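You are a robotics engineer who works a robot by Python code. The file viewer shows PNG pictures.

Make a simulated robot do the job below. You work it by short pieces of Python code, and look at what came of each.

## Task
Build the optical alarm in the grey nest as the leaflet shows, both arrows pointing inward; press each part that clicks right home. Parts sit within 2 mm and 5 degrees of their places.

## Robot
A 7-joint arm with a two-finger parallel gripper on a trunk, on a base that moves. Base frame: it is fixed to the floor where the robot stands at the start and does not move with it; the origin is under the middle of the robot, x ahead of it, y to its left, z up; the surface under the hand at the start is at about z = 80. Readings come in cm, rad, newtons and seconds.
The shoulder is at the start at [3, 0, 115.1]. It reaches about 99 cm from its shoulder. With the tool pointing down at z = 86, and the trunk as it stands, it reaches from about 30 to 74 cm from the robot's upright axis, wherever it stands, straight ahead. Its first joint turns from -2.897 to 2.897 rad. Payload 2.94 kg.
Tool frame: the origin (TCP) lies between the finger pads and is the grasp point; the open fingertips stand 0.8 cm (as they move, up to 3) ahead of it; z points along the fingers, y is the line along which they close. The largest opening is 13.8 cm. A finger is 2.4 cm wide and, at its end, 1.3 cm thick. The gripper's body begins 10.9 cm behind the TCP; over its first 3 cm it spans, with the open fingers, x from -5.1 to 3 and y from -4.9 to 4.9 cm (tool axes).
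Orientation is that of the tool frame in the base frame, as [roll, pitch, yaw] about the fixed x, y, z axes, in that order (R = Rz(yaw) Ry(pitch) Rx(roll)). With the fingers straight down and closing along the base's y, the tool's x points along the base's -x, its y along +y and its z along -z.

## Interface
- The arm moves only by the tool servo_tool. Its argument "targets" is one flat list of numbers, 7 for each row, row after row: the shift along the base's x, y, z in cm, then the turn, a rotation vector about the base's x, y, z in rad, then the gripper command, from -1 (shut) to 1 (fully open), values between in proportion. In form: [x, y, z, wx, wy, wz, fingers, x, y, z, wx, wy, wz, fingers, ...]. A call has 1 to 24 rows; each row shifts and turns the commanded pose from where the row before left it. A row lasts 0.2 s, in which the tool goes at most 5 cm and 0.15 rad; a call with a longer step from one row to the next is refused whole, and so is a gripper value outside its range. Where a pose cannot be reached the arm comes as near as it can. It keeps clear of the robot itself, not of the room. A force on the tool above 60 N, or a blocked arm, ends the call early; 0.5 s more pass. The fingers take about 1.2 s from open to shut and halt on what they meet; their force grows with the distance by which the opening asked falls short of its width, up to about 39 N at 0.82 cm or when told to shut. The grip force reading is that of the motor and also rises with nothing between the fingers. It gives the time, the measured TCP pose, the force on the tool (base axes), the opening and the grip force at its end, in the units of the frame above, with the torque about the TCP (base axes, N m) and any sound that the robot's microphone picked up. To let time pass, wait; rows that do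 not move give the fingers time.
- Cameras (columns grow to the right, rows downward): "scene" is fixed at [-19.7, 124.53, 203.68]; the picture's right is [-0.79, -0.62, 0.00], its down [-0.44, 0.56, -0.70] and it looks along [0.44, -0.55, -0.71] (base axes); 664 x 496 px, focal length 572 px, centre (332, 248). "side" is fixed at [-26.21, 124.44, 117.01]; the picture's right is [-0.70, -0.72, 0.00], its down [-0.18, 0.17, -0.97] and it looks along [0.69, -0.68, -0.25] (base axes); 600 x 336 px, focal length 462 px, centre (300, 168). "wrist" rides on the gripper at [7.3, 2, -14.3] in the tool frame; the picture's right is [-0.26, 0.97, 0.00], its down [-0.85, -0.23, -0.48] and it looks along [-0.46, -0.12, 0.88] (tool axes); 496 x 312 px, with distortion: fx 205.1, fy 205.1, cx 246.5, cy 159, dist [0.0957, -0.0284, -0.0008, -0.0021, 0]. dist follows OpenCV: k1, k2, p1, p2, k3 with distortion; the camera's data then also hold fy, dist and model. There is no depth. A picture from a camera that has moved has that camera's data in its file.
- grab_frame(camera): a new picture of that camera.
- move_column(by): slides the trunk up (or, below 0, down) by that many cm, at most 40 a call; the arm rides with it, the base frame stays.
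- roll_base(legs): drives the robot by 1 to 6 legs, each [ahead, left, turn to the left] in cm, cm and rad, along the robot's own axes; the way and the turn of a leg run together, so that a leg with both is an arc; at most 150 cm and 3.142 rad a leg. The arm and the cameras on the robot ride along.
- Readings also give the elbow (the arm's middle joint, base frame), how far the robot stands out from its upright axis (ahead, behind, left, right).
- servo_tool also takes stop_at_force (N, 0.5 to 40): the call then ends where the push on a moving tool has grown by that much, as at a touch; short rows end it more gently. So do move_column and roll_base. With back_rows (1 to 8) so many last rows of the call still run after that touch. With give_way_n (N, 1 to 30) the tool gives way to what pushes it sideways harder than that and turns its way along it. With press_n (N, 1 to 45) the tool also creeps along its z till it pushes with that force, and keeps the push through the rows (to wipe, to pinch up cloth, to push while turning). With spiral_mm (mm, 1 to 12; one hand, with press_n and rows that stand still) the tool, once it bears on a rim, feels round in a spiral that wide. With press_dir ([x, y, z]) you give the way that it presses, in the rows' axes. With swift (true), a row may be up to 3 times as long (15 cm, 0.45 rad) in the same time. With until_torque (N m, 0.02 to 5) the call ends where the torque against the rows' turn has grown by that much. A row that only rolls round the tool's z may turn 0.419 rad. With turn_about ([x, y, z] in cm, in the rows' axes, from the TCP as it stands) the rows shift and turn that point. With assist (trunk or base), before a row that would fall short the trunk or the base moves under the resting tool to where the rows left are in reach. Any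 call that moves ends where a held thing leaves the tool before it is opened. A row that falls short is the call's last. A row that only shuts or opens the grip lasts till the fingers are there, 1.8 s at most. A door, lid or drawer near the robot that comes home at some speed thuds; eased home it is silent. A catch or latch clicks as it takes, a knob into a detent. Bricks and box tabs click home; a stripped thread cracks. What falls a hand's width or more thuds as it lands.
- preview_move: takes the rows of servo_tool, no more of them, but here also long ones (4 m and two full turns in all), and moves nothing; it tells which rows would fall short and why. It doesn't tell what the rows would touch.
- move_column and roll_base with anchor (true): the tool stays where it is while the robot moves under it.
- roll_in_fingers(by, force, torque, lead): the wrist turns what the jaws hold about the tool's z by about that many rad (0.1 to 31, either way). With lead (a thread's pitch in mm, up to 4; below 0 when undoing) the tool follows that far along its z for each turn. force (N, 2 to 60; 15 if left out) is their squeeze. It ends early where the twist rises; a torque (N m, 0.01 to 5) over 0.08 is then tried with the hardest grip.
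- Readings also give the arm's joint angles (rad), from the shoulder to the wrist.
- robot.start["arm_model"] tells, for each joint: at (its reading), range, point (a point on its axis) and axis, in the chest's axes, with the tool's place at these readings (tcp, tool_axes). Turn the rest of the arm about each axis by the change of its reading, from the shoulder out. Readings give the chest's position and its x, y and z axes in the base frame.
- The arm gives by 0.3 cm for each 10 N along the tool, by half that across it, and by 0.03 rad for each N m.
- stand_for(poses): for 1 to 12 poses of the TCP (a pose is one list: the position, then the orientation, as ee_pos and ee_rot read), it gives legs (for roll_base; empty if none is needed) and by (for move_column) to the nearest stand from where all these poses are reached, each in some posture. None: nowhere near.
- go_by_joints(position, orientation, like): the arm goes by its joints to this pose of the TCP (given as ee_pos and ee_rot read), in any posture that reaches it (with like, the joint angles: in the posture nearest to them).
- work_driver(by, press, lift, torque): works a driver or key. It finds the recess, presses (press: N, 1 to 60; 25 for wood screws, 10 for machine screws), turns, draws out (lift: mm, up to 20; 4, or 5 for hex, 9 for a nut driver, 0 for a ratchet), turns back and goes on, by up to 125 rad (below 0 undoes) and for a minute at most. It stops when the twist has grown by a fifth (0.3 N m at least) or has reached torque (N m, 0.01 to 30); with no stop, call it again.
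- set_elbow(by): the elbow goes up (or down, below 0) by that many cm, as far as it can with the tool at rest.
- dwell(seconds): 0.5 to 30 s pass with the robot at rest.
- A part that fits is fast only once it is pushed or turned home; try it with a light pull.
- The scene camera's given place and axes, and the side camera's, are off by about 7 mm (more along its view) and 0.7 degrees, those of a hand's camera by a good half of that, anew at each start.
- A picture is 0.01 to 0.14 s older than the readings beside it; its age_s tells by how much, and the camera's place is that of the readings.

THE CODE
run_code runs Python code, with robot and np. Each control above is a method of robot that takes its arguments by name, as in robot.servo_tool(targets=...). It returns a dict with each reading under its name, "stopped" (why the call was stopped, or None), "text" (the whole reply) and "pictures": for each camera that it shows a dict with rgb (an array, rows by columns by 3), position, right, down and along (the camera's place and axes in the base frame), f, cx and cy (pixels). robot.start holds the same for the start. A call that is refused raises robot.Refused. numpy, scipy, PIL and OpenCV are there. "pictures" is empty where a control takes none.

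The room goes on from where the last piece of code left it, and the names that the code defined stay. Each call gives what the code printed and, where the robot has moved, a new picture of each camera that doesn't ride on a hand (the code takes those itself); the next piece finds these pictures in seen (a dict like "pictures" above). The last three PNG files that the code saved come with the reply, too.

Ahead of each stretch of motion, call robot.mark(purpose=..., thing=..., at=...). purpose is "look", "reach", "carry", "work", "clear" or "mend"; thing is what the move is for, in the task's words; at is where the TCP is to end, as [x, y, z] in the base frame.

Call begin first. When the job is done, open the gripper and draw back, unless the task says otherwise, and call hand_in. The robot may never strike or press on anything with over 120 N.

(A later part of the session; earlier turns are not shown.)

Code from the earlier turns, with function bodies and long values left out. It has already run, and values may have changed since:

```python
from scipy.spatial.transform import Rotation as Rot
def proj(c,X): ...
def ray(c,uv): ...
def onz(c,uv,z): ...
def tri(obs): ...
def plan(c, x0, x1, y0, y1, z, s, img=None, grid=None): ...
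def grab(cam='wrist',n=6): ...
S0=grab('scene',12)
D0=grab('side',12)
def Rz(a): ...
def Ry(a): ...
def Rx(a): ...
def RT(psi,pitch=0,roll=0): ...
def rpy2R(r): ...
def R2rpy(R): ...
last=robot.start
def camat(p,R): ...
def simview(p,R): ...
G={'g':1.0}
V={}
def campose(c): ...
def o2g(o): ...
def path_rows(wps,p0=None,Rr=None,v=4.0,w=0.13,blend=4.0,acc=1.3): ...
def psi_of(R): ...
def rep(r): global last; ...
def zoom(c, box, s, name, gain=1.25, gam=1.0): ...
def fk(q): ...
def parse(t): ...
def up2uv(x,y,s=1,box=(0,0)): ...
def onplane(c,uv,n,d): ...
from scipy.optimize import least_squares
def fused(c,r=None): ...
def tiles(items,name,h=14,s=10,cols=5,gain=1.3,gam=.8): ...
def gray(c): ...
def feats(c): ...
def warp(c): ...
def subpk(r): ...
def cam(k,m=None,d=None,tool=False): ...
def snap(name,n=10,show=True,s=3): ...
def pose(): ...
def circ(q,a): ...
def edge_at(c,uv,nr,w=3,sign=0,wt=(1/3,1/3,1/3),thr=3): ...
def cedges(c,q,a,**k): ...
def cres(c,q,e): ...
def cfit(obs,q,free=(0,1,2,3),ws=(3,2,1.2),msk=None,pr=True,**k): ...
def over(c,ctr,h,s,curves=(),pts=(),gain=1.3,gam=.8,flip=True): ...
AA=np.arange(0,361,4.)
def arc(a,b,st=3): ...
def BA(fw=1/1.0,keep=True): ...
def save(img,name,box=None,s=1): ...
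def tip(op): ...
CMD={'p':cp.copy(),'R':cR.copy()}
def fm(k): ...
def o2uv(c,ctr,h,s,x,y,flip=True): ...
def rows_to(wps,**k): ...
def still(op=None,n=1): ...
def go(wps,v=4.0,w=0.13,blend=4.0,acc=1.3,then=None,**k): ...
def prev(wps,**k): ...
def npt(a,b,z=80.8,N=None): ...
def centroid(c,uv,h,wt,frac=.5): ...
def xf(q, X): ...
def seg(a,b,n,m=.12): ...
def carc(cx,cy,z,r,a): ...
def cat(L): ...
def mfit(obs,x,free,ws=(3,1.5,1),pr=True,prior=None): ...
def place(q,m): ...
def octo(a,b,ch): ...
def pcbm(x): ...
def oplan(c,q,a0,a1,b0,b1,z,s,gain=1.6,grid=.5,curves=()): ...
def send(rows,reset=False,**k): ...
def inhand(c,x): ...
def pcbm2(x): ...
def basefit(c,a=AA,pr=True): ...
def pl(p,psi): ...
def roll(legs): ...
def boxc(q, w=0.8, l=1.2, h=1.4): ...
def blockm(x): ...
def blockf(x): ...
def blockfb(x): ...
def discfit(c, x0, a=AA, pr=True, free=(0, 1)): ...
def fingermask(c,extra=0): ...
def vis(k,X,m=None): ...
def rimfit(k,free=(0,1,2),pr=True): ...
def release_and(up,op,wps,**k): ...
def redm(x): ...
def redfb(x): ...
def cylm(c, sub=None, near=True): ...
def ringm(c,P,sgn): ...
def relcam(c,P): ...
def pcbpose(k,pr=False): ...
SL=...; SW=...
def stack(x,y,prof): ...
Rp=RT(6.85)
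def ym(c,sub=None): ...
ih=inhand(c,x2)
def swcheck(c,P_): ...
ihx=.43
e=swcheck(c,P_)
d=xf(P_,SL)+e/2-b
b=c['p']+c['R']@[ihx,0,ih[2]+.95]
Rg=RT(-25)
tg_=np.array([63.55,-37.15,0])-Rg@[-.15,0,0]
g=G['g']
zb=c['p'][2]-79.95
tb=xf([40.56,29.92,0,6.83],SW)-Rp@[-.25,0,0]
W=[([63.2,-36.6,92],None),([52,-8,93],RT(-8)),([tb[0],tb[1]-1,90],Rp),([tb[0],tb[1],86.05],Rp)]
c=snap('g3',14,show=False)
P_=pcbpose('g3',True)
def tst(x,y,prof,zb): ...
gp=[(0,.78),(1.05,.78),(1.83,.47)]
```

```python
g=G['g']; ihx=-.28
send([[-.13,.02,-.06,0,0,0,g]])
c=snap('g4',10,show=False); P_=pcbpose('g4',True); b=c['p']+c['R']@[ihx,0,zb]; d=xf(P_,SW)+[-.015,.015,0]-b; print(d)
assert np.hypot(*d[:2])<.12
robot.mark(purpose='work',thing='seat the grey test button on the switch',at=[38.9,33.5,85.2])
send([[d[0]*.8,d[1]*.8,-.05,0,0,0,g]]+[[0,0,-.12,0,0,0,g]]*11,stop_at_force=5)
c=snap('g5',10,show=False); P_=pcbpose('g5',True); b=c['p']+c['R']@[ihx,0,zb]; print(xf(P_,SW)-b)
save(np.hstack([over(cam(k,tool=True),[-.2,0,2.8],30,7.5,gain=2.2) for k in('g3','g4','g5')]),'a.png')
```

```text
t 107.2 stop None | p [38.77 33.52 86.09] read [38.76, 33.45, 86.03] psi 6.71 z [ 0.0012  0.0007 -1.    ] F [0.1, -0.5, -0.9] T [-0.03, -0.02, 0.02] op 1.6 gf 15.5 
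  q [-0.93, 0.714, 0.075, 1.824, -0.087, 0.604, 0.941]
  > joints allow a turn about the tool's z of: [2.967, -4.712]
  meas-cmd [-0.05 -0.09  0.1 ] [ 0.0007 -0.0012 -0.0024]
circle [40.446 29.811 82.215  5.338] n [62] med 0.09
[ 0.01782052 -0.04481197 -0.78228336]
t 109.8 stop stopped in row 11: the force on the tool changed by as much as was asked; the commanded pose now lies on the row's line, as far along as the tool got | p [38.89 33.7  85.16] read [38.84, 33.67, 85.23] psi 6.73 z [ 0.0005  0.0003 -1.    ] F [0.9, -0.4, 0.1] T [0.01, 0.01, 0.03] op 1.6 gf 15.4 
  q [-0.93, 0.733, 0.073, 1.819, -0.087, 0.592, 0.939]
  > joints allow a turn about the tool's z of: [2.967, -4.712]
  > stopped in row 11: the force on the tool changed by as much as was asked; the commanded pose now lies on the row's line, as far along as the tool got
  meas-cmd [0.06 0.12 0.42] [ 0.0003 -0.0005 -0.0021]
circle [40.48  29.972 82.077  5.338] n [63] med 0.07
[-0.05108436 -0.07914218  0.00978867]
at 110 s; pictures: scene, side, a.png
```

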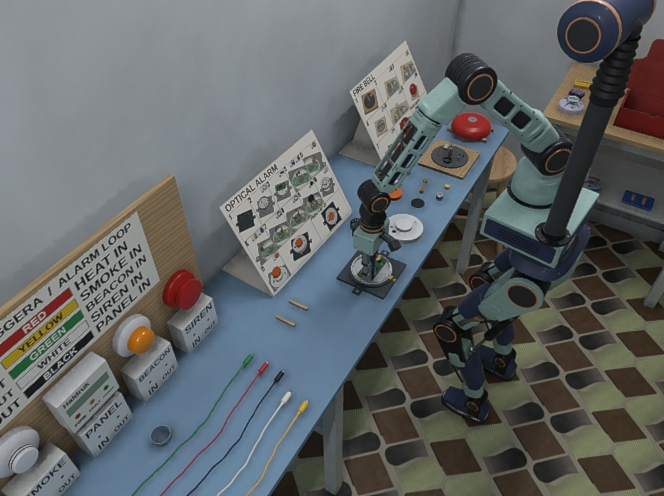

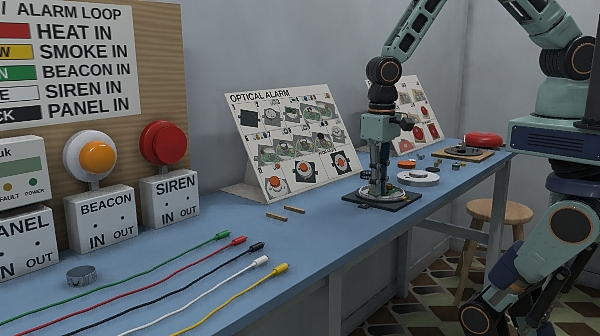

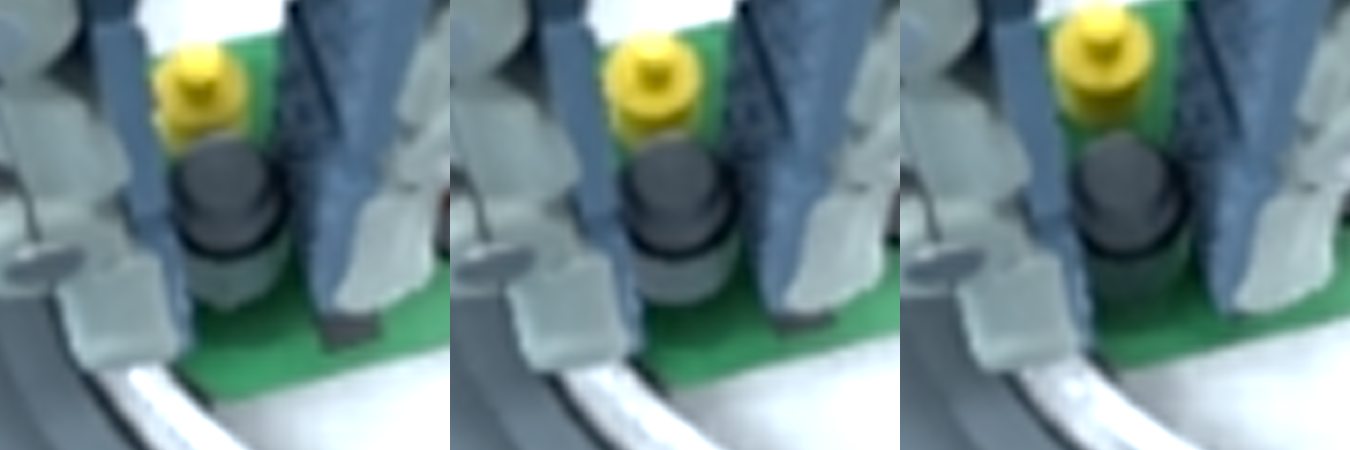

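```python
robot.mark(purpose='clear',thing='grey test button',at=[38.85,33.6,88])
release_and(0,2.25,[(CMD['p']+[0,0,2.7],None)],v=2,acc=1.5)
c=snap('g6',show=False); P_=pcbpose('g6',True)
cv=[circ([*xf(P_,SW+[0,0,1.83]),.47],AA),circ([*xf(P_,SL+[0,0,1.6]),.22],AA)]
save(over(c,[40.5,31,82],60,9,cv,gain=1.5),'b.png')
kk=dict(sign=1,thr=6)
ks=('pcb6','base4','start','bz3','red5')
xc,E=mfit([(cam(k),cylm(cam(k)),kk) for k in ks],[54.7,17.3,81.9,2.2,1.95],range(5),ws=(5,3,1.5))
save(np.hstack([over(cam(k),xc[:3]-[0,0,1],45,4,[circ(xc[:4],AA),circ(xc[:4]-[0,0,xc[4],0],AA)],gain=2) for k in ks[:4]]),'a.png')
save(np.hstack([over(cam(k),xc[:3]-[0,0,1],45,8,gain=2.5) for k in('bz3','y1')]),'c.png')
```

```text
t 111.2 stop None | p [38.92 33.6  87.93] read [38.9, 33.63, 87.97] psi 6.71 z [ 0.0021  0.0007 -1.    ] F [0.2, -0.1, 0.7] T [0.01, -0.01, -0.01] op 2.18 gf 0.0 
  q [-0.925, 0.674, 0.079, 1.826, -0.082, 0.642, 0.934]
  > joints allow a turn about the tool's z of: [2.967, -4.712]
  meas-cmd [0.08 0.03 0.08] [ 0.0007 -0.0021 -0.0025]
circle [40.547 29.997 82.086  5.338] n [68] med 0.09
fit [55.395, 16.859, 81.673, 2.044, 1.762] n [36, 36, 28, 36, 36] med 0.11
at 111 s; pictures: scene, side, b.png, a.png, c.png
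```

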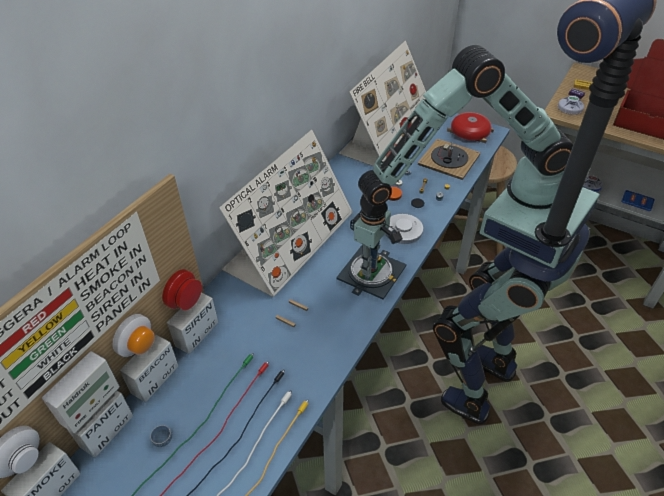

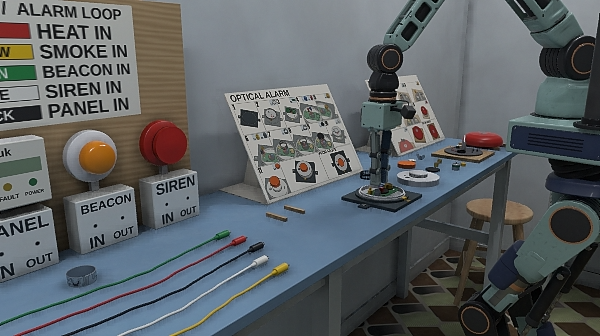

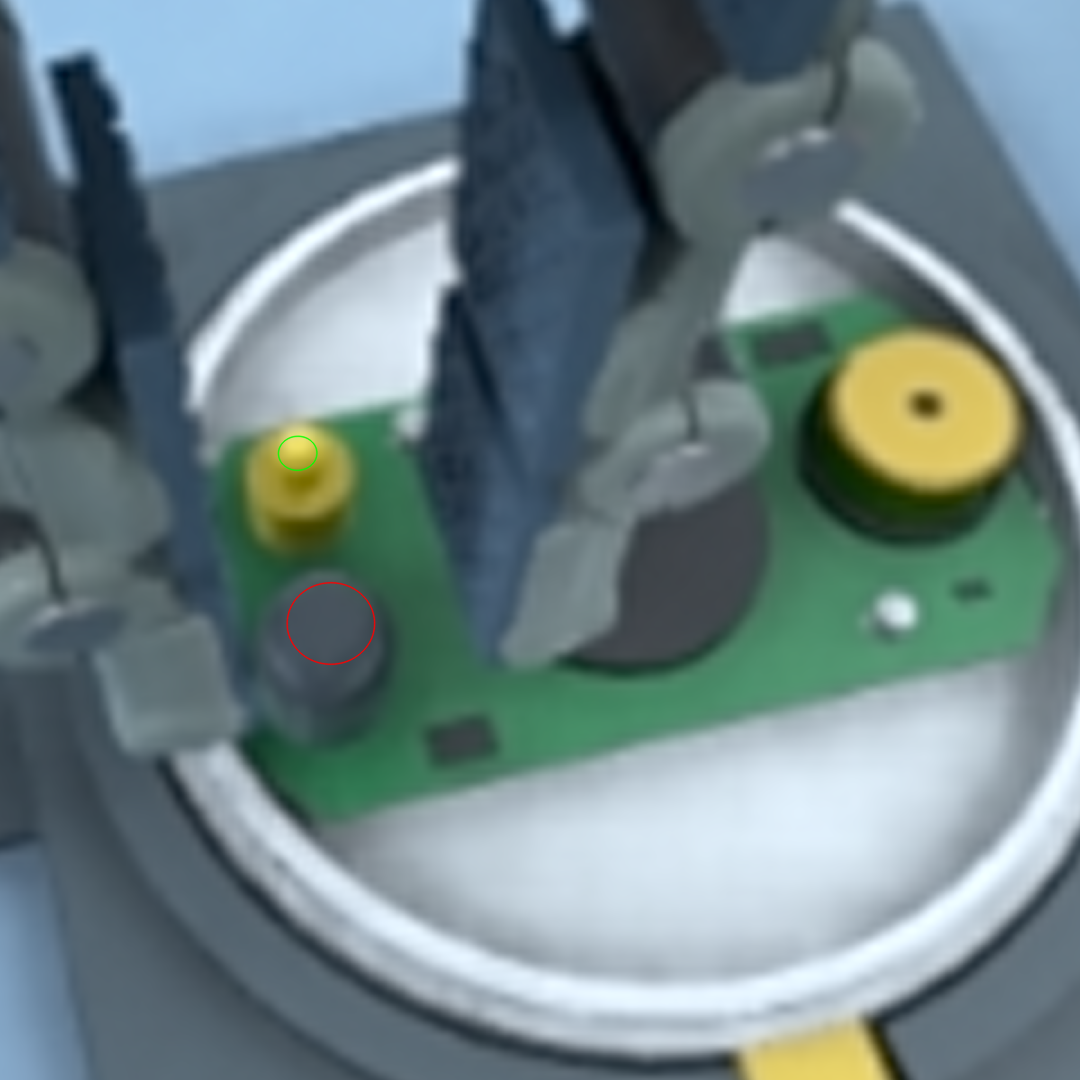

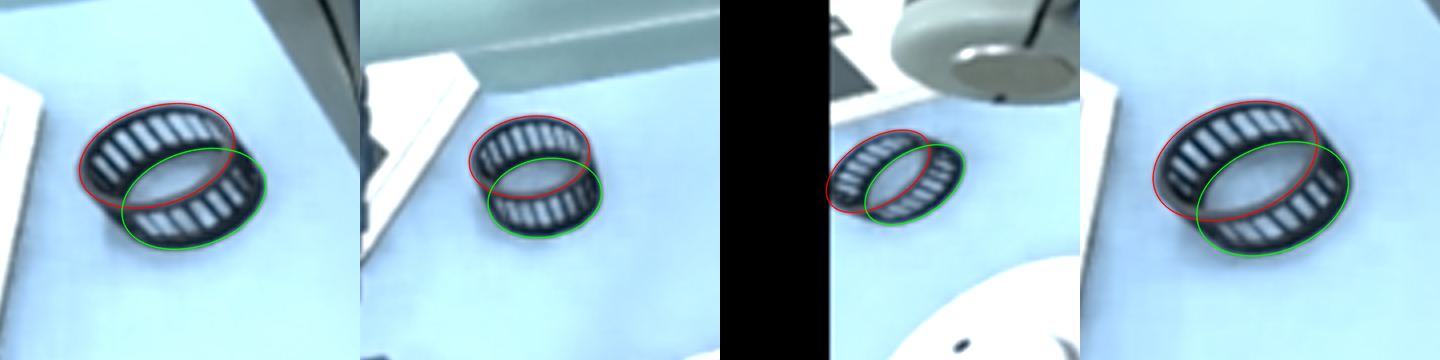

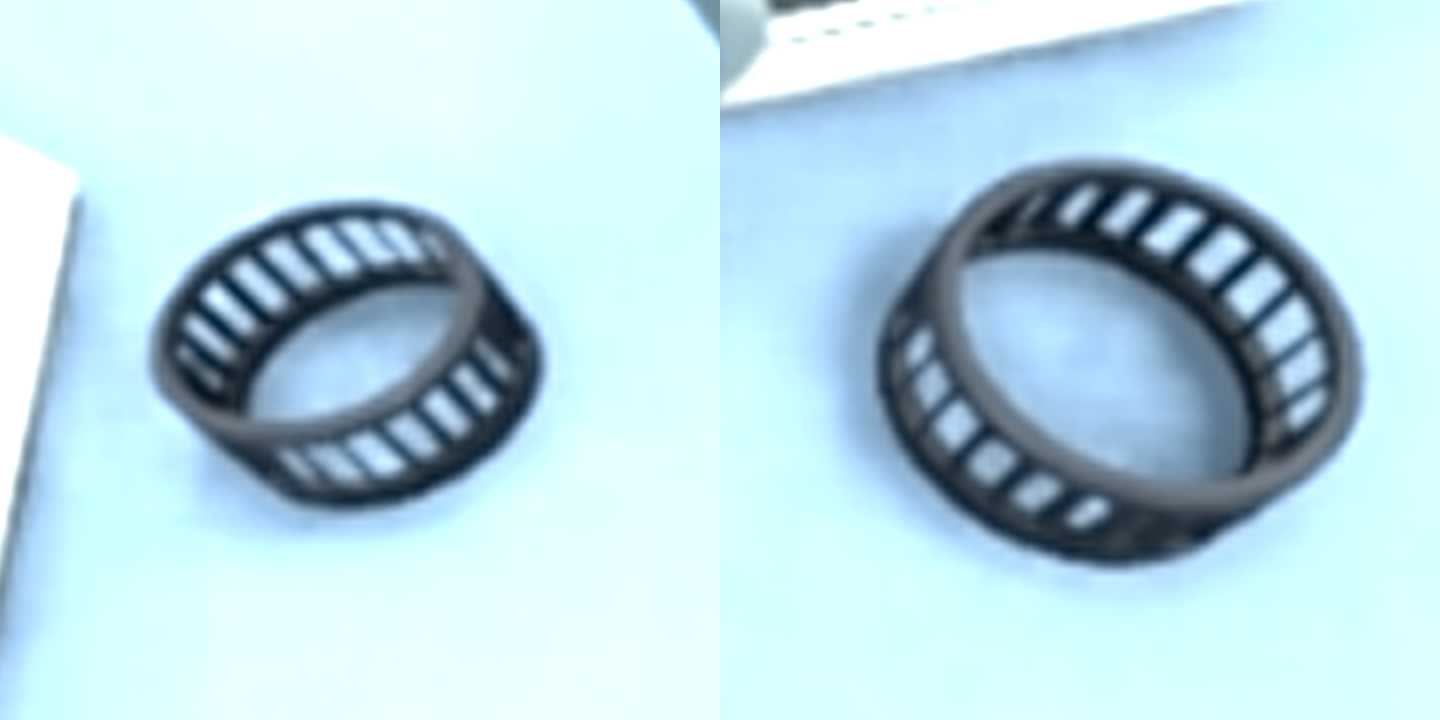

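```python
Rg=RT(-25)
robot.mark(purpose='reach',thing='black vaned chamber ring',at=[55.35,16.85,83.65])
go([([42,30.5,88.8],RT(1),3.2),([55.35,16.85,88],Rg,5.5),([55.35,16.85,83.68],Rg,5.5)],blend=2)
c=snap('c1',14,show=False)
x1,E=mfit([(c,cylm(c,arc(-60,60,6)),kk)],xc,[0,1,3],ws=(3,2,1)); print(inhand(c,x1))
save(np.hstack([over(c,x1[:3],44,7.5,gain=2.2),over(c,x1[:3],44,7.5,[circ(x1[:4],AA),circ(x1[:4]-[0,0,x1[4],0],AA)],E,gain=2.2)]),'a.png')
```

```text
t 113.8 stop None | p [55.39 16.88 83.68] read [55.42, 16.79, 83.69] psi -25.05 z [ 0.0013 -0.0039 -1.    ] F [-0.1, 0.5, 0.4] T [0.03, 0.01, 0.0] op 5.4 gf 0.0 
  q [-0.552, 0.78, -0.052, 1.782, 0.061, 0.581, 0.899]
  > joints allow a turn about the tool's z of: [2.793, -4.712]
  meas-cmd [ 0.04  0.03 -0.  ] [-0.0039 -0.0013 -0.0008]
fit [55.375, 16.768, 81.673, 2.073, 1.762] n [42] med 0.09
[-0.033 -0.102  2.007 27.12 ]
at 114 s; pictures: scene, side, a.png
```

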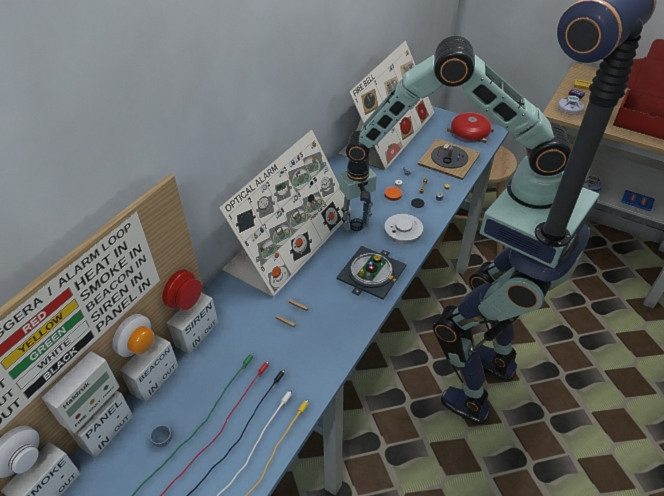

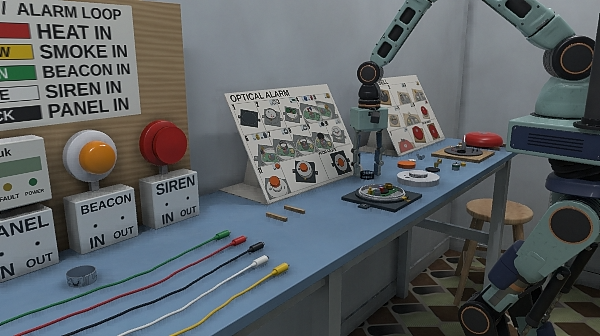

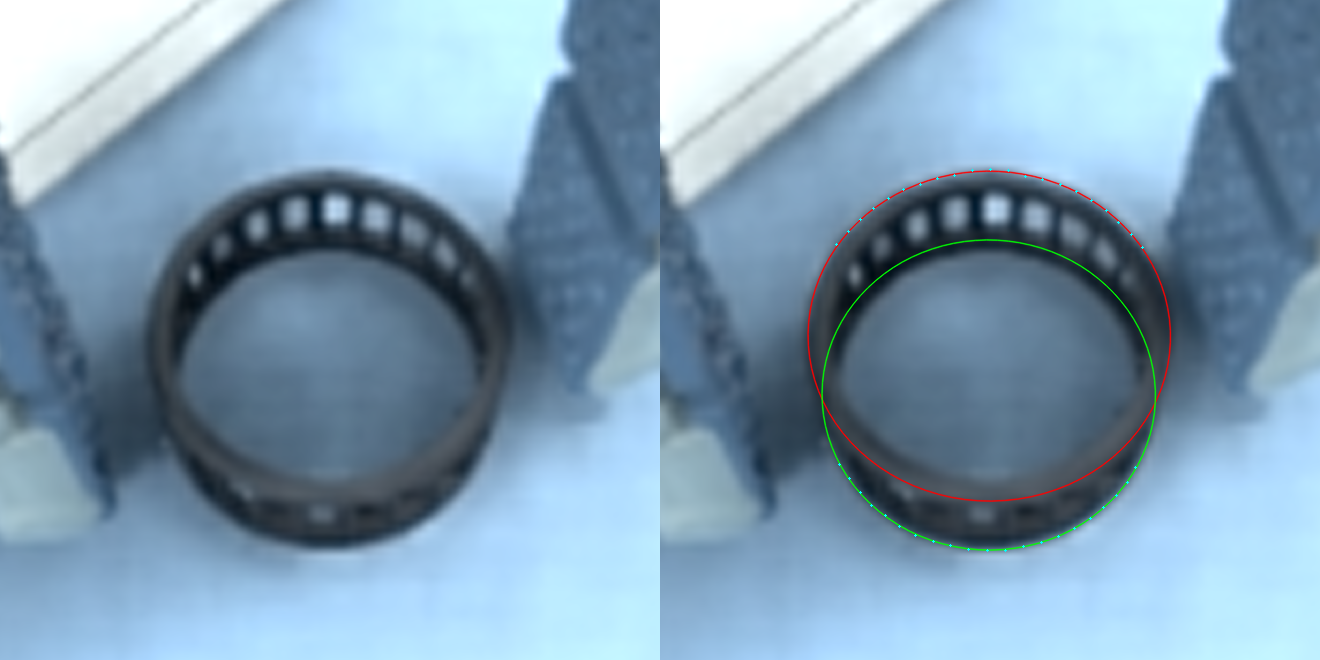

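```python
g=G['g']
send(np.vstack([[[-.02,-.07,0,0,0,0,g]],still(3.78,2)]))
c=snap('c2',14,show=False)
x2,E=mfit([(c,cylm(c,arc(-50,50,6)),kk)],x1,[0,1,3],ws=(3,2,1)); ih=inhand(c,x2); print(ih); zb=ih[2]+1.74
assert 4.0<last['opening']<4.3
Rp=RT(-63); tb=np.array([40.55,29.9,0])-Rp@[ih[0],0,0]
robot.mark(purpose='carry',thing='black vaned chamber ring over the disc',at=[float(tb[0]),float(tb[1]),85.45])
go([([55,17.2,88.8],RT(-28)),([tb[0],tb[1],89],Rp),([tb[0],tb[1],87.0],Rp)],blend=1.5,v=3.5,acc=1)
c=snap('c3',14,show=False); P_=pcbpose('c3',True); b=c['p']+c['R']@[ih[0],ih[1],zb]; d=np.array(P_[:3])-b; print(d)
t=c['p']+c['R']@ih[:3]
save(np.hstack([over(c,b,55,6,gain=2),over(c,b,55,6,[circ([*t,2.07],AA),circ([*b,2.07],AA),circ([*P_[:3],1.8],AA)],gain=2)]),'a.png')
```

```text
t 114.9 stop None | p [55.43 16.85 83.71] read [55.4, 16.85, 83.6] psi -25.03 z [ 0.0026 -0.0031 -1.    ] F [0.8, 0.7, -1.4] T [0.01, 0.01, 0.03] op 4.11 gf 15.4 
  q [-0.552, 0.778, -0.052, 1.785, 0.061, 0.579, 0.899]
  > mean force: [0.07, 0.18, 0.36]
  > joints allow a turn about the tool's z of: [2.793, -4.712]
  meas-cmd [0.1  0.07 0.03] [-0.0031 -0.0026 -0.0004]
fit [55.427, 16.852, 81.673, 2.071, 1.762] n [34] med 0.01
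[ 0.014  0.006  2.04  27.1  ]
t 117.4 stop None | p [40.52 29.79 87.12] read [40.49, 29.75, 87.14] psi -63.11 z [-0.0041  0.0033 -1.    ] F [0.3, -0.3, -0.5] T [0.01, 0.0, 0.02] op 4.11 gf 15.0 
  q [-1.08, 0.667, -0.211, 1.899, 0.239, 0.599, 1.815]
  > joints allow a turn about the tool's z of: [1.92, -5.934]
  meas-cmd [-0.03 -0.1   0.12] [ 0.0033  0.0041 -0.002 ]
circle [40.498 29.806 82.155  5.338] n [78] med 0.09
[-0.00756379 -0.03366433 -1.57147379]
at 117 s; pictures: scene, side, a.png
```

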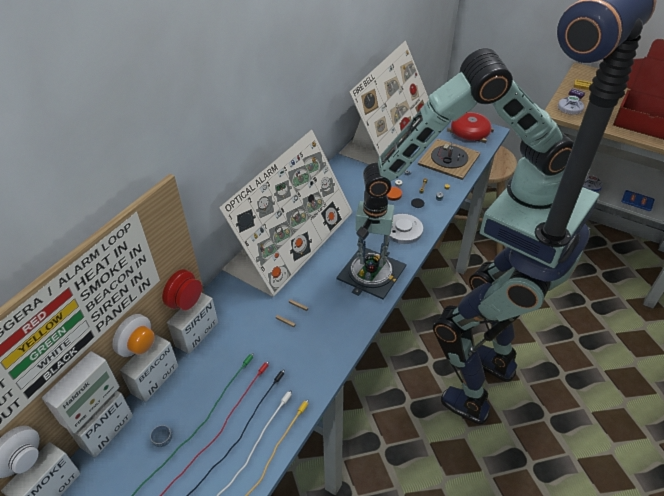

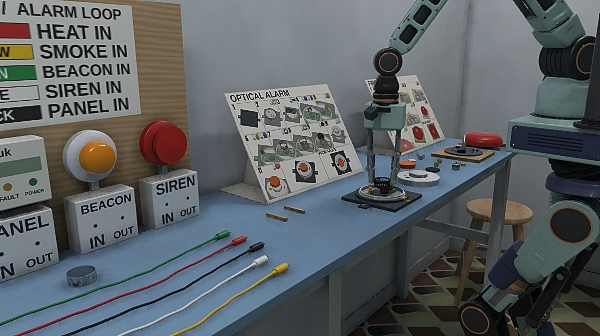

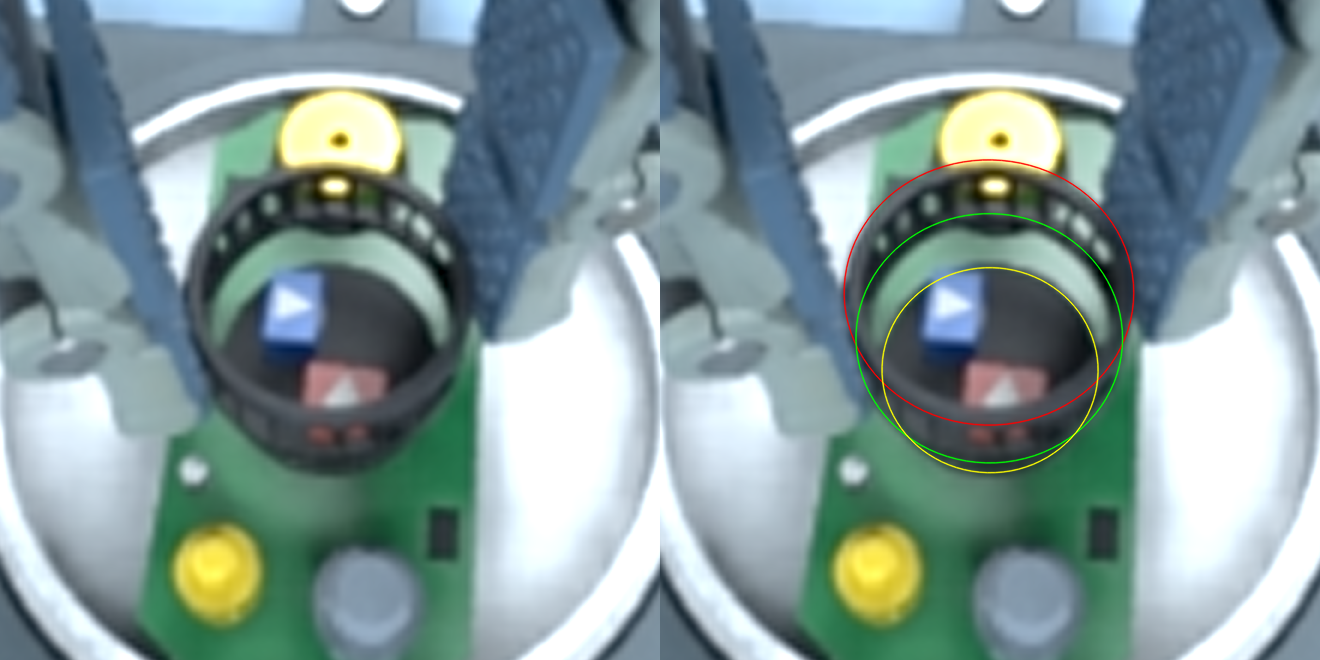

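```python
g=G['g']
send([[0,-.02,-.3,0,0,0,g],[0,0,-.45,0,0,0,g],[0,0,-.25,0,0,0,g]])
c=snap('c4',10,show=False); P_=pcbpose('c4',True); b=c['p']+c['R']@[ih[0],ih[1],zb]; d=np.array(P_[:3])-b; print(d)
assert np.hypot(*d[:2])<.15
robot.mark(purpose='work',thing='press the black vaned ring home',at=[40.52,29.85,85.45])
send([[d[0]*.8,d[1]*.8,-.03,0,0,0,g]]+[[0,0,-.12,0,0,0,g]]*11,stop_at_force=9)
c=snap('c5',10,show=False); P_=pcbpose('c5',True); b=c['p']+c['R']@[ih[0],ih[1],zb]; print(np.array(P_[:3])-b)
save(np.hstack([over(cam(k,tool=True),[0,0,3],45,5,gain=2.2) for k in('c2','c4','c5')]),'a.png')
```

```text
t 118.3 stop None | p [40.65 29.82 86.11] read [40.57, 29.77, 86.1] psi -63.00 z [-0.0037  0.0033 -1.    ] F [0.7, 0.3, -0.1] T [0.02, 0.01, -0.01] op 4.11 gf 14.7 
  q [-1.073, 0.688, -0.202, 1.899, 0.246, 0.579, 1.806]
  > joints allow a turn about the tool's z of: [1.92, -5.934]
  meas-cmd [ 0.09 -0.05  0.11] [0.0033 0.0037 0.    ]
circle [40.566 29.921 82.169  5.338] n [76] med 0.10
[-0.06963496  0.05829902 -0.55008503]
t 120.7 stop stopped in row 9: the force on the tool changed by as much as was asked; the commanded pose now lies on the row's line, as far along as the tool got | p [40.61 29.99 85.56] read [40.59, 29.95, 85.57] psi -63.05 z [-0.0028  0.0043 -1.    ] F [0.5, -0.5, 0.1] T [0.04, -0.02, 0.02] op 4.11 gf 14.1 
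  q [-1.073, 0.7, -0.201, 1.895, 0.25, 0.569, 1.806]
  > joints allow a turn about the tool's z of: [1.92, -5.934]
  > heard: snap
  > stopped in row 9: the force on the tool changed by as much as was asked; the commanded pose now lies on the row's line, as far along as the tool got
  meas-cmd [0.11 0.08 0.55] [ 0.0043  0.0028 -0.0008]
circle [40.568 29.957 82.139  5.338] n [74] med 0.10
[-0.02594383 -0.08619818 -0.03552316]
at 121 s; pictures: scene, side, a.png
```

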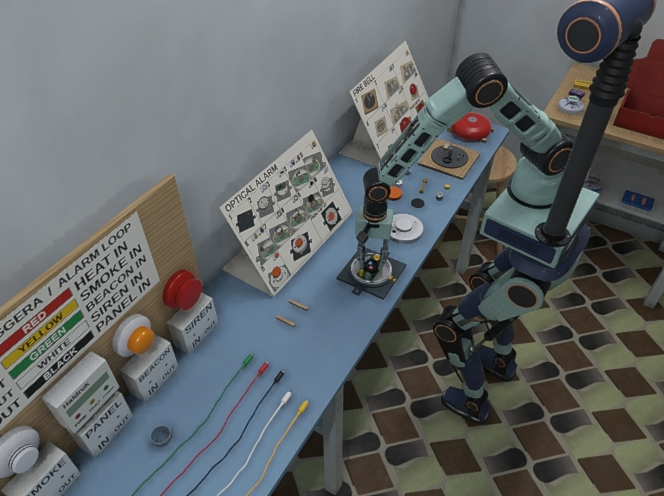

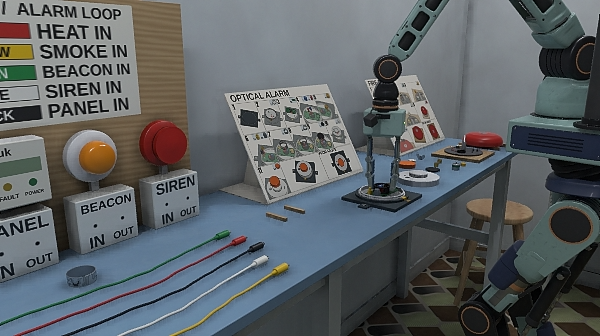

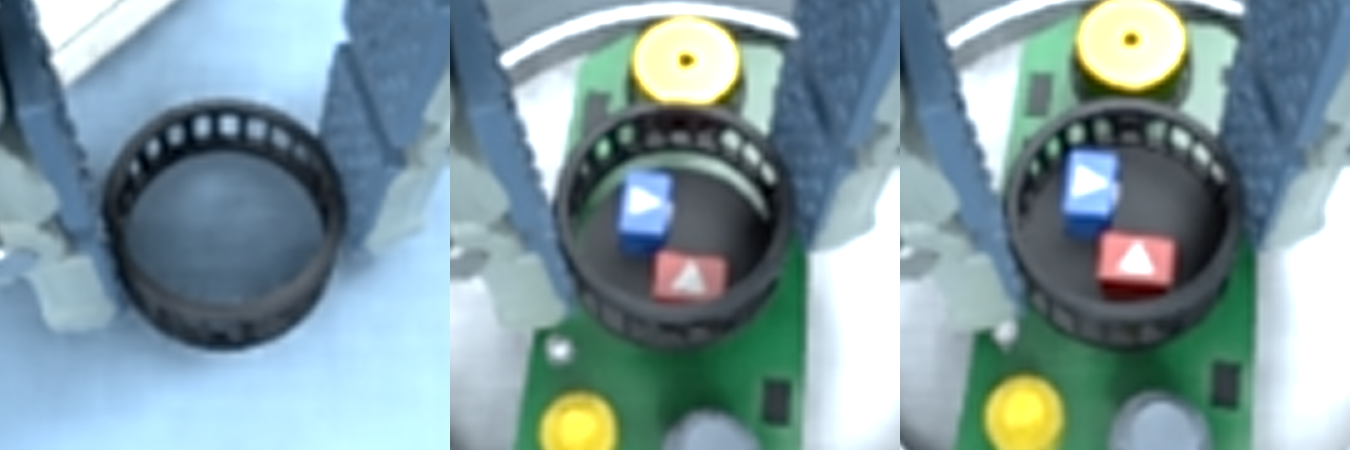

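```python
def fixcal(c,pairs):
    def mk(x):
        R=Rot.from_rotvec(x[3:]).as_matrix();o=dict(c);o.update(position=c['position']+x[:3],right=R@c['right'],down=R@c['down'],along=R@c['along']);return o
    X=np.array([p[0] for p in pairs],float);U=np.array([p[1] for p in pairs],float)
    s_=least_squares(lambda x:np.r_[(proj(mk(x),X)-U).ravel()/.4,x[:3]/.7,x[3:]/.012],np.zeros(6),loss='soft_l1'); print(s_.x.round(3),(s_.fun[:-6]*.4).round(1)); return mk(s_.x)
a_=lambda x,y:(210+(x+.5)/5-.5,110+(y+.5)/5-.5); b_=lambda x,y:(215+(x+.5)/5-.5,70+(y+.5)/5-.5)
SC=fixcal(S0,[([39.44,38.58,80.6],a_(736,905)),([41.56,21.25,80.6],a_(877,713)),([52.83,47.43,80.55],a_(451,888)),([43.55,47.27,80.6],a_(581,963)),([55.4,16.86,80.8],a_(733,573)),([54.69,-3.01,80.6],a_(917,416)),([42.71,9.28,81.54],a_(970,585)),([63.3,-50.4,80.6],a_(1161,55)),([63.6,-37.1,80.7],a_(1069,133)),([36.54,48.8,80.3],a_(667,1048)),([33.13,29.05,80.8],a_(921,850))])
DC=fixcal(D0,[([52.83,47.43,80.55],b_(421,653)),([43.55,47.27,80.6],b_(561,694)),([55.4,16.86,80.8],b_(760,524)),([54.69,-3.01,80.6],b_(958,472)),([42.71,9.28,81.54],b_(1016,529)),([63.3,-50.4,80.6],b_(1193,355)),([63.6,-37.1,80.7],b_(1105,378)),([36.54,48.8,80.3],b_(654,747)),([33.13,29.05,80.8],b_(967,653)),([55.25,26.55,80.5],b_(656,562))])
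def wi(c,im): o=dict(c);o['rgb']=im;return o
xm,E=mfit([(SC,lambda x:carc(*x[:4],arc(0,350,10)),dict(sign=-1,wt=(1,0,0),thr=2)),(DC,lambda x:carc(x[0],x[1],x[2],x[3]-.15,arc(0,350,10)),dict(sign=1,thr=3))],[*onz(SC,np.array([160.3,434.2]),81.5),2.25],range(4),ws=(4,2,1))
print('knee',tri([(SC,np.array([443.,337])),(DC,np.array([465.,299]))]),'leg',onz(SC,np.array([[326,490],[337,494],[342,488.]]),0))
save(plan(SC,15,80,45,125,80,16,img=S0['rgb']*1.4,grid=5),'a.png')
save(np.hstack([plan(cam(k),-70,40,-30,110,0,4.6,img=V[k]['rgb']*1.4,grid=20) for k in('pcb1','bz1')]),'b.png')
save(np.hstack([over(SC,xm[:3],25,12,[circ(xm,AA),circ([*xm[:2],79.95,xm[3]],AA)],flip=False),over(DC,xm[:3],25,12,[circ(xm,AA),circ([*xm[:2],79.95,xm[3]],AA)],flip=False)]),'c.png')
for a,b in [((140,341),(97,157)),((184,292),(168,144)),((179,331),(155,183)),((213,302),(197,172)),((137,380),(77,203)),((173,349),(134,189))]: print(tri([(SC,np.array(a,float)),(DC,np.array(b,float))]))
```

```text
[ 0.404  0.17   0.182  0.007 -0.002 -0.01 ] [-0.2 -0.3 -0.2 -0.4  0.   0.2  0.2  0.3 -0.1 -0.1 -0.1  0.1 -0.1 -0.5
  0.4  0.2  0.1  0.  -0.  -0.1  0.3  0.2]
[ 0.121 -0.825 -0.01   0.004 -0.002  0.   ] [ 0.2 -0.1  0.   0.1  0.   0.1 -0.2  0.1  0.  -0.2 -0.   0.1  0.  -0.2
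 -0.1 -0.2 -0.   0.1  0.1 -0.1]
fit [49.482, 100.94, 81.625, 2.387] n [36, 34] med 0.19
knee (array([19.14048387, 20.92163233, 56.07553345]), [array([-2.9, -0.3]), array([3.7, 0.3])]) leg [[32.39427125 63.2684442   0.        ]
 [28.47497252 62.00845804  0.        ]
 [28.34067191 59.26964537  0.        ]]
(array([61.29720944, 92.04798267, 97.57200006]), [array([ 0.1, -0. ]), array([-0.1,  0. ])])
(array([64.39529982, 75.92513194, 97.2794765 ]), [array([ 0.9, -0.3]), array([-1.1,  0.1])])
(array([61.41828325, 81.54277251, 90.20664376]), [array([ 2.4, -1. ]), array([-3. ,  0.4])])
(array([61.3292882 , 70.83788943, 90.63841763]), [array([ 0.2, -0.1]), array([-0.2,  0. ])])
(array([58.82293402, 97.27393751, 90.32326042]), [array([-0.3,  0.2]), array([ 0.5, -0.1])])
(array([58.45098228, 86.72793356, 90.75184479]), [array([-0.1,  0.1]), array([ 0.2, -0. ])])
at 121 s; pictures: a.png, b.png, c.png
```

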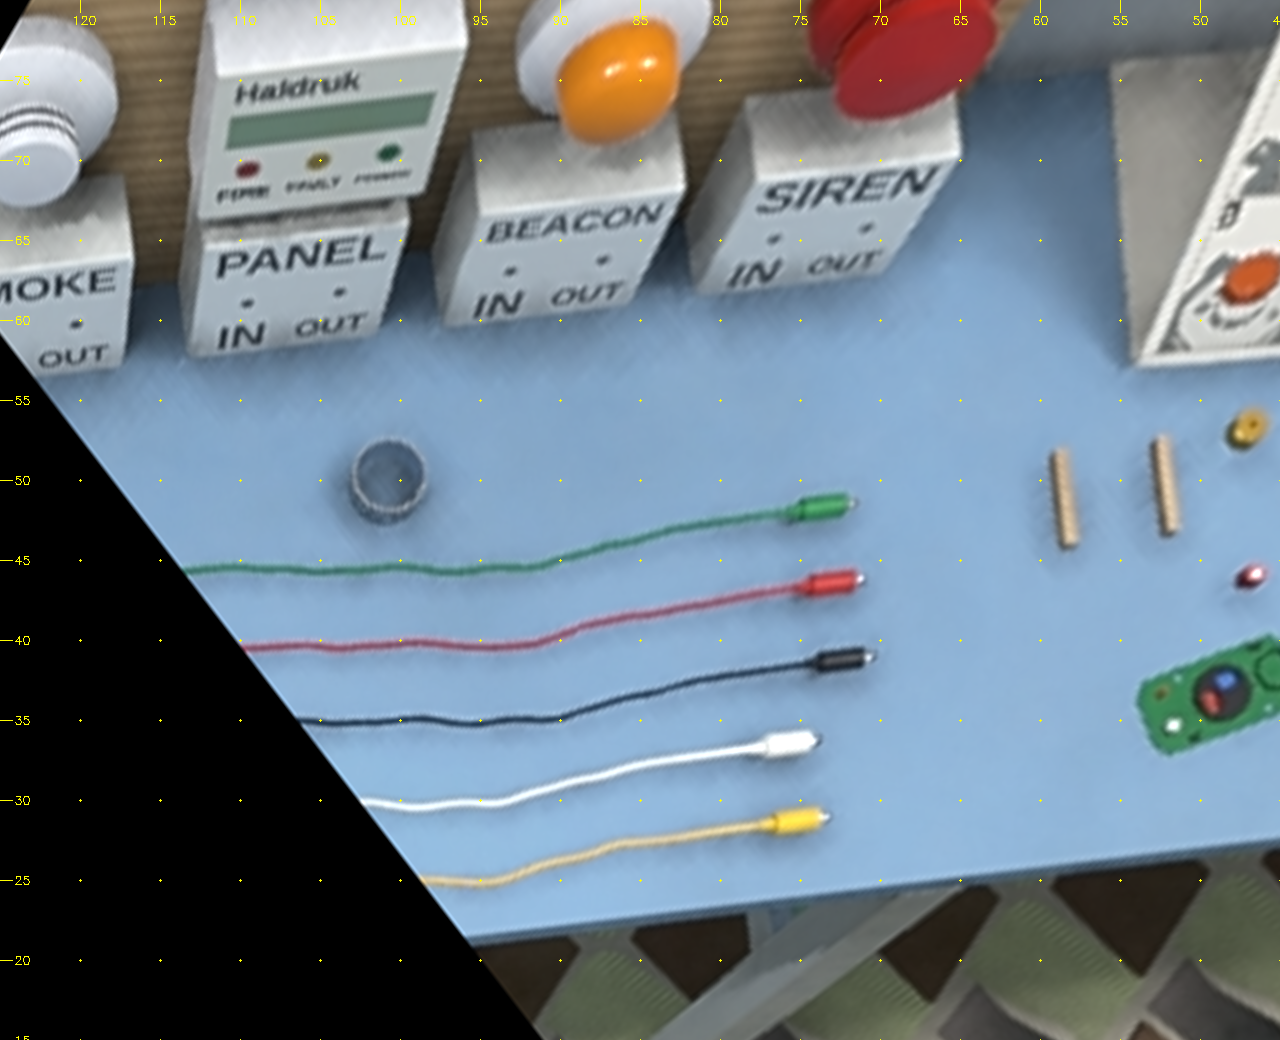

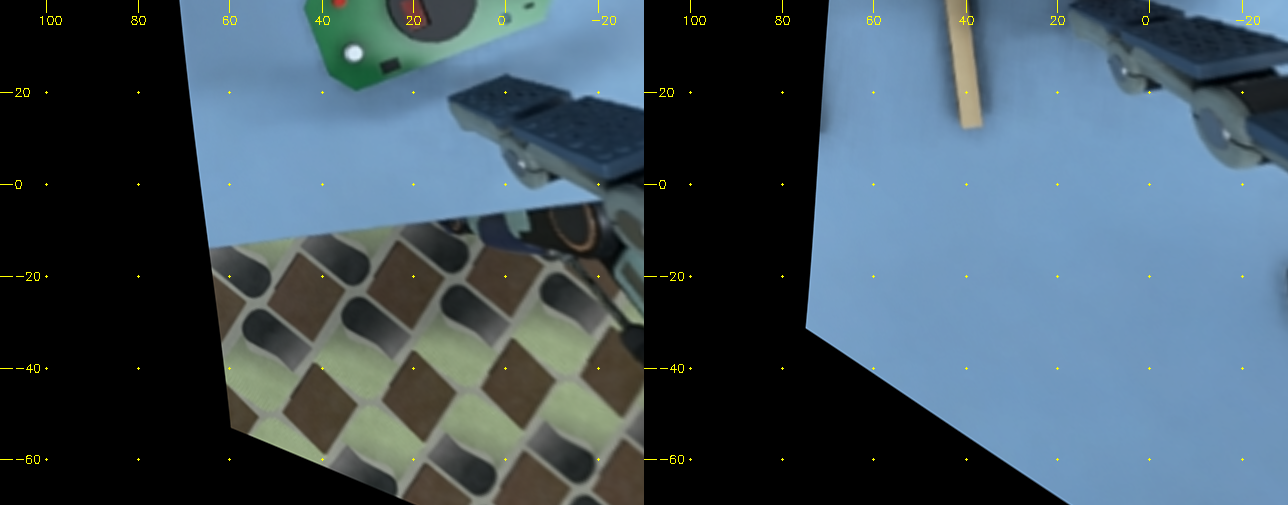

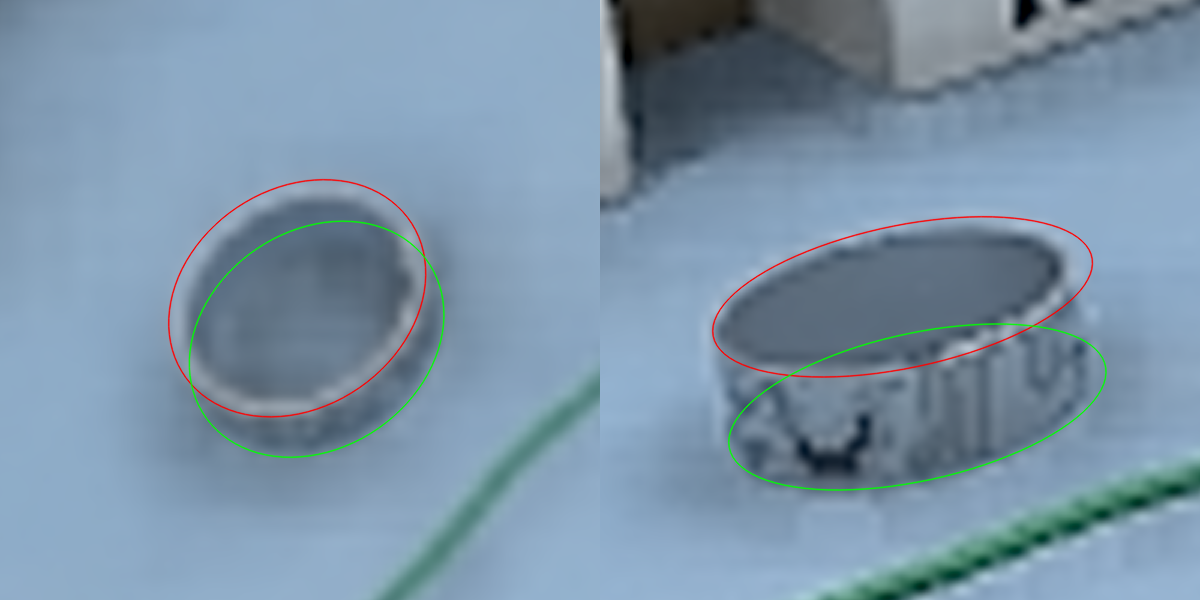

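```python
for xy in [(76.8,96),(67.9,98.6)]:
    uv=proj(SC,np.array([*xy,80])); print(uv,[tri([(SC,uv),(DC,np.array(b,float))]) for b in [(43,138),(50,201)]])
robot.mark(purpose='clear',thing='black vaned chamber ring',at=[40.55,29.95,91])
release_and(0,5.2,[(CMD['p']+[.05,.05,5.5],None)],v=3,acc=1.5)
c=snap('c6',show=False); P_=pcbpose('c6',True)
save(over(c,[40.5,30,82],60,9,[circ([P_[0],P_[1],P_[2]+1.74,2.07],AA)],gain=1.5),'b.png')
robot.mark(purpose='reach',thing='mesh ring',at=[49.5,100.9,83.65])
r=roll([[-12.0,63.0,0]])
W=[([49.45,100.94,90],RT(-83),5.9),([49.45,100.94,85.8],RT(-83),5.9)]
prev(W); c=snap('s3')
```

```text
[105.36803694 360.77163463] [(array([ 59.16147019, 101.26204871, 102.73003449]), [array([ 0., -0.]), array([0., 0.])]), (array([70.47405514, 98.28229957, 88.2509848 ]), [array([-1.5,  0.9]), array([ 2.2, -0.4])])]
[119.06618886 386.71617145] [(array([ 50.89243351, 103.55731688, 104.11581782]), [array([ 0.6, -0.4]), array([-0.9,  0.1])]), (array([ 59.91729442, 101.19500941,  91.39750293]), [array([-0.8,  0.5]), array([ 1.3, -0.2])])]
t 122.3 stop None | p [40.67 30.05 91.11] read [40.56, 29.99, 91.17] psi -62.97 z [ 0.0012  0.0023 -1.    ] F [0.0, 0.5, -0.1] T [-0.02, 0.0, -0.01] op 5.16 gf 0.0 
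  q [-1.11, 0.59, -0.243, 1.89, 0.213, 0.684, 1.84]
  > joints allow a turn about the tool's z of: [1.92, -5.934]
  meas-cmd [0.12 0.08 0.05] [ 0.0023 -0.0012  0.0006]
circle [40.605 29.931 82.214  5.338] n [85] med 0.10
t 128.2 stop None | p [29.03 91.7  90.9 ] read [28.99, 91.7, 90.82] psi -63.11 z [-0.     -0.0002 -1.    ] F [0.4, -1.0, -0.7] T [-0.01, 0.03, 0.0] op 5.16 gf 0.1 
  q [-1.11, 0.592, -0.243, 1.89, 0.211, 0.684, 1.841]
  base [-2.8, 54.24, -0.004] [ -2.78  54.41 115.1 ] [ 1.     -0.0042 -0.0002]
  meas-cmd [ 0.14  0.06 -0.17] [-0.0002  0.      0.0002]
10 rows every row is in reach
at 128 s; pictures: scene, side, b.png, w.png
```

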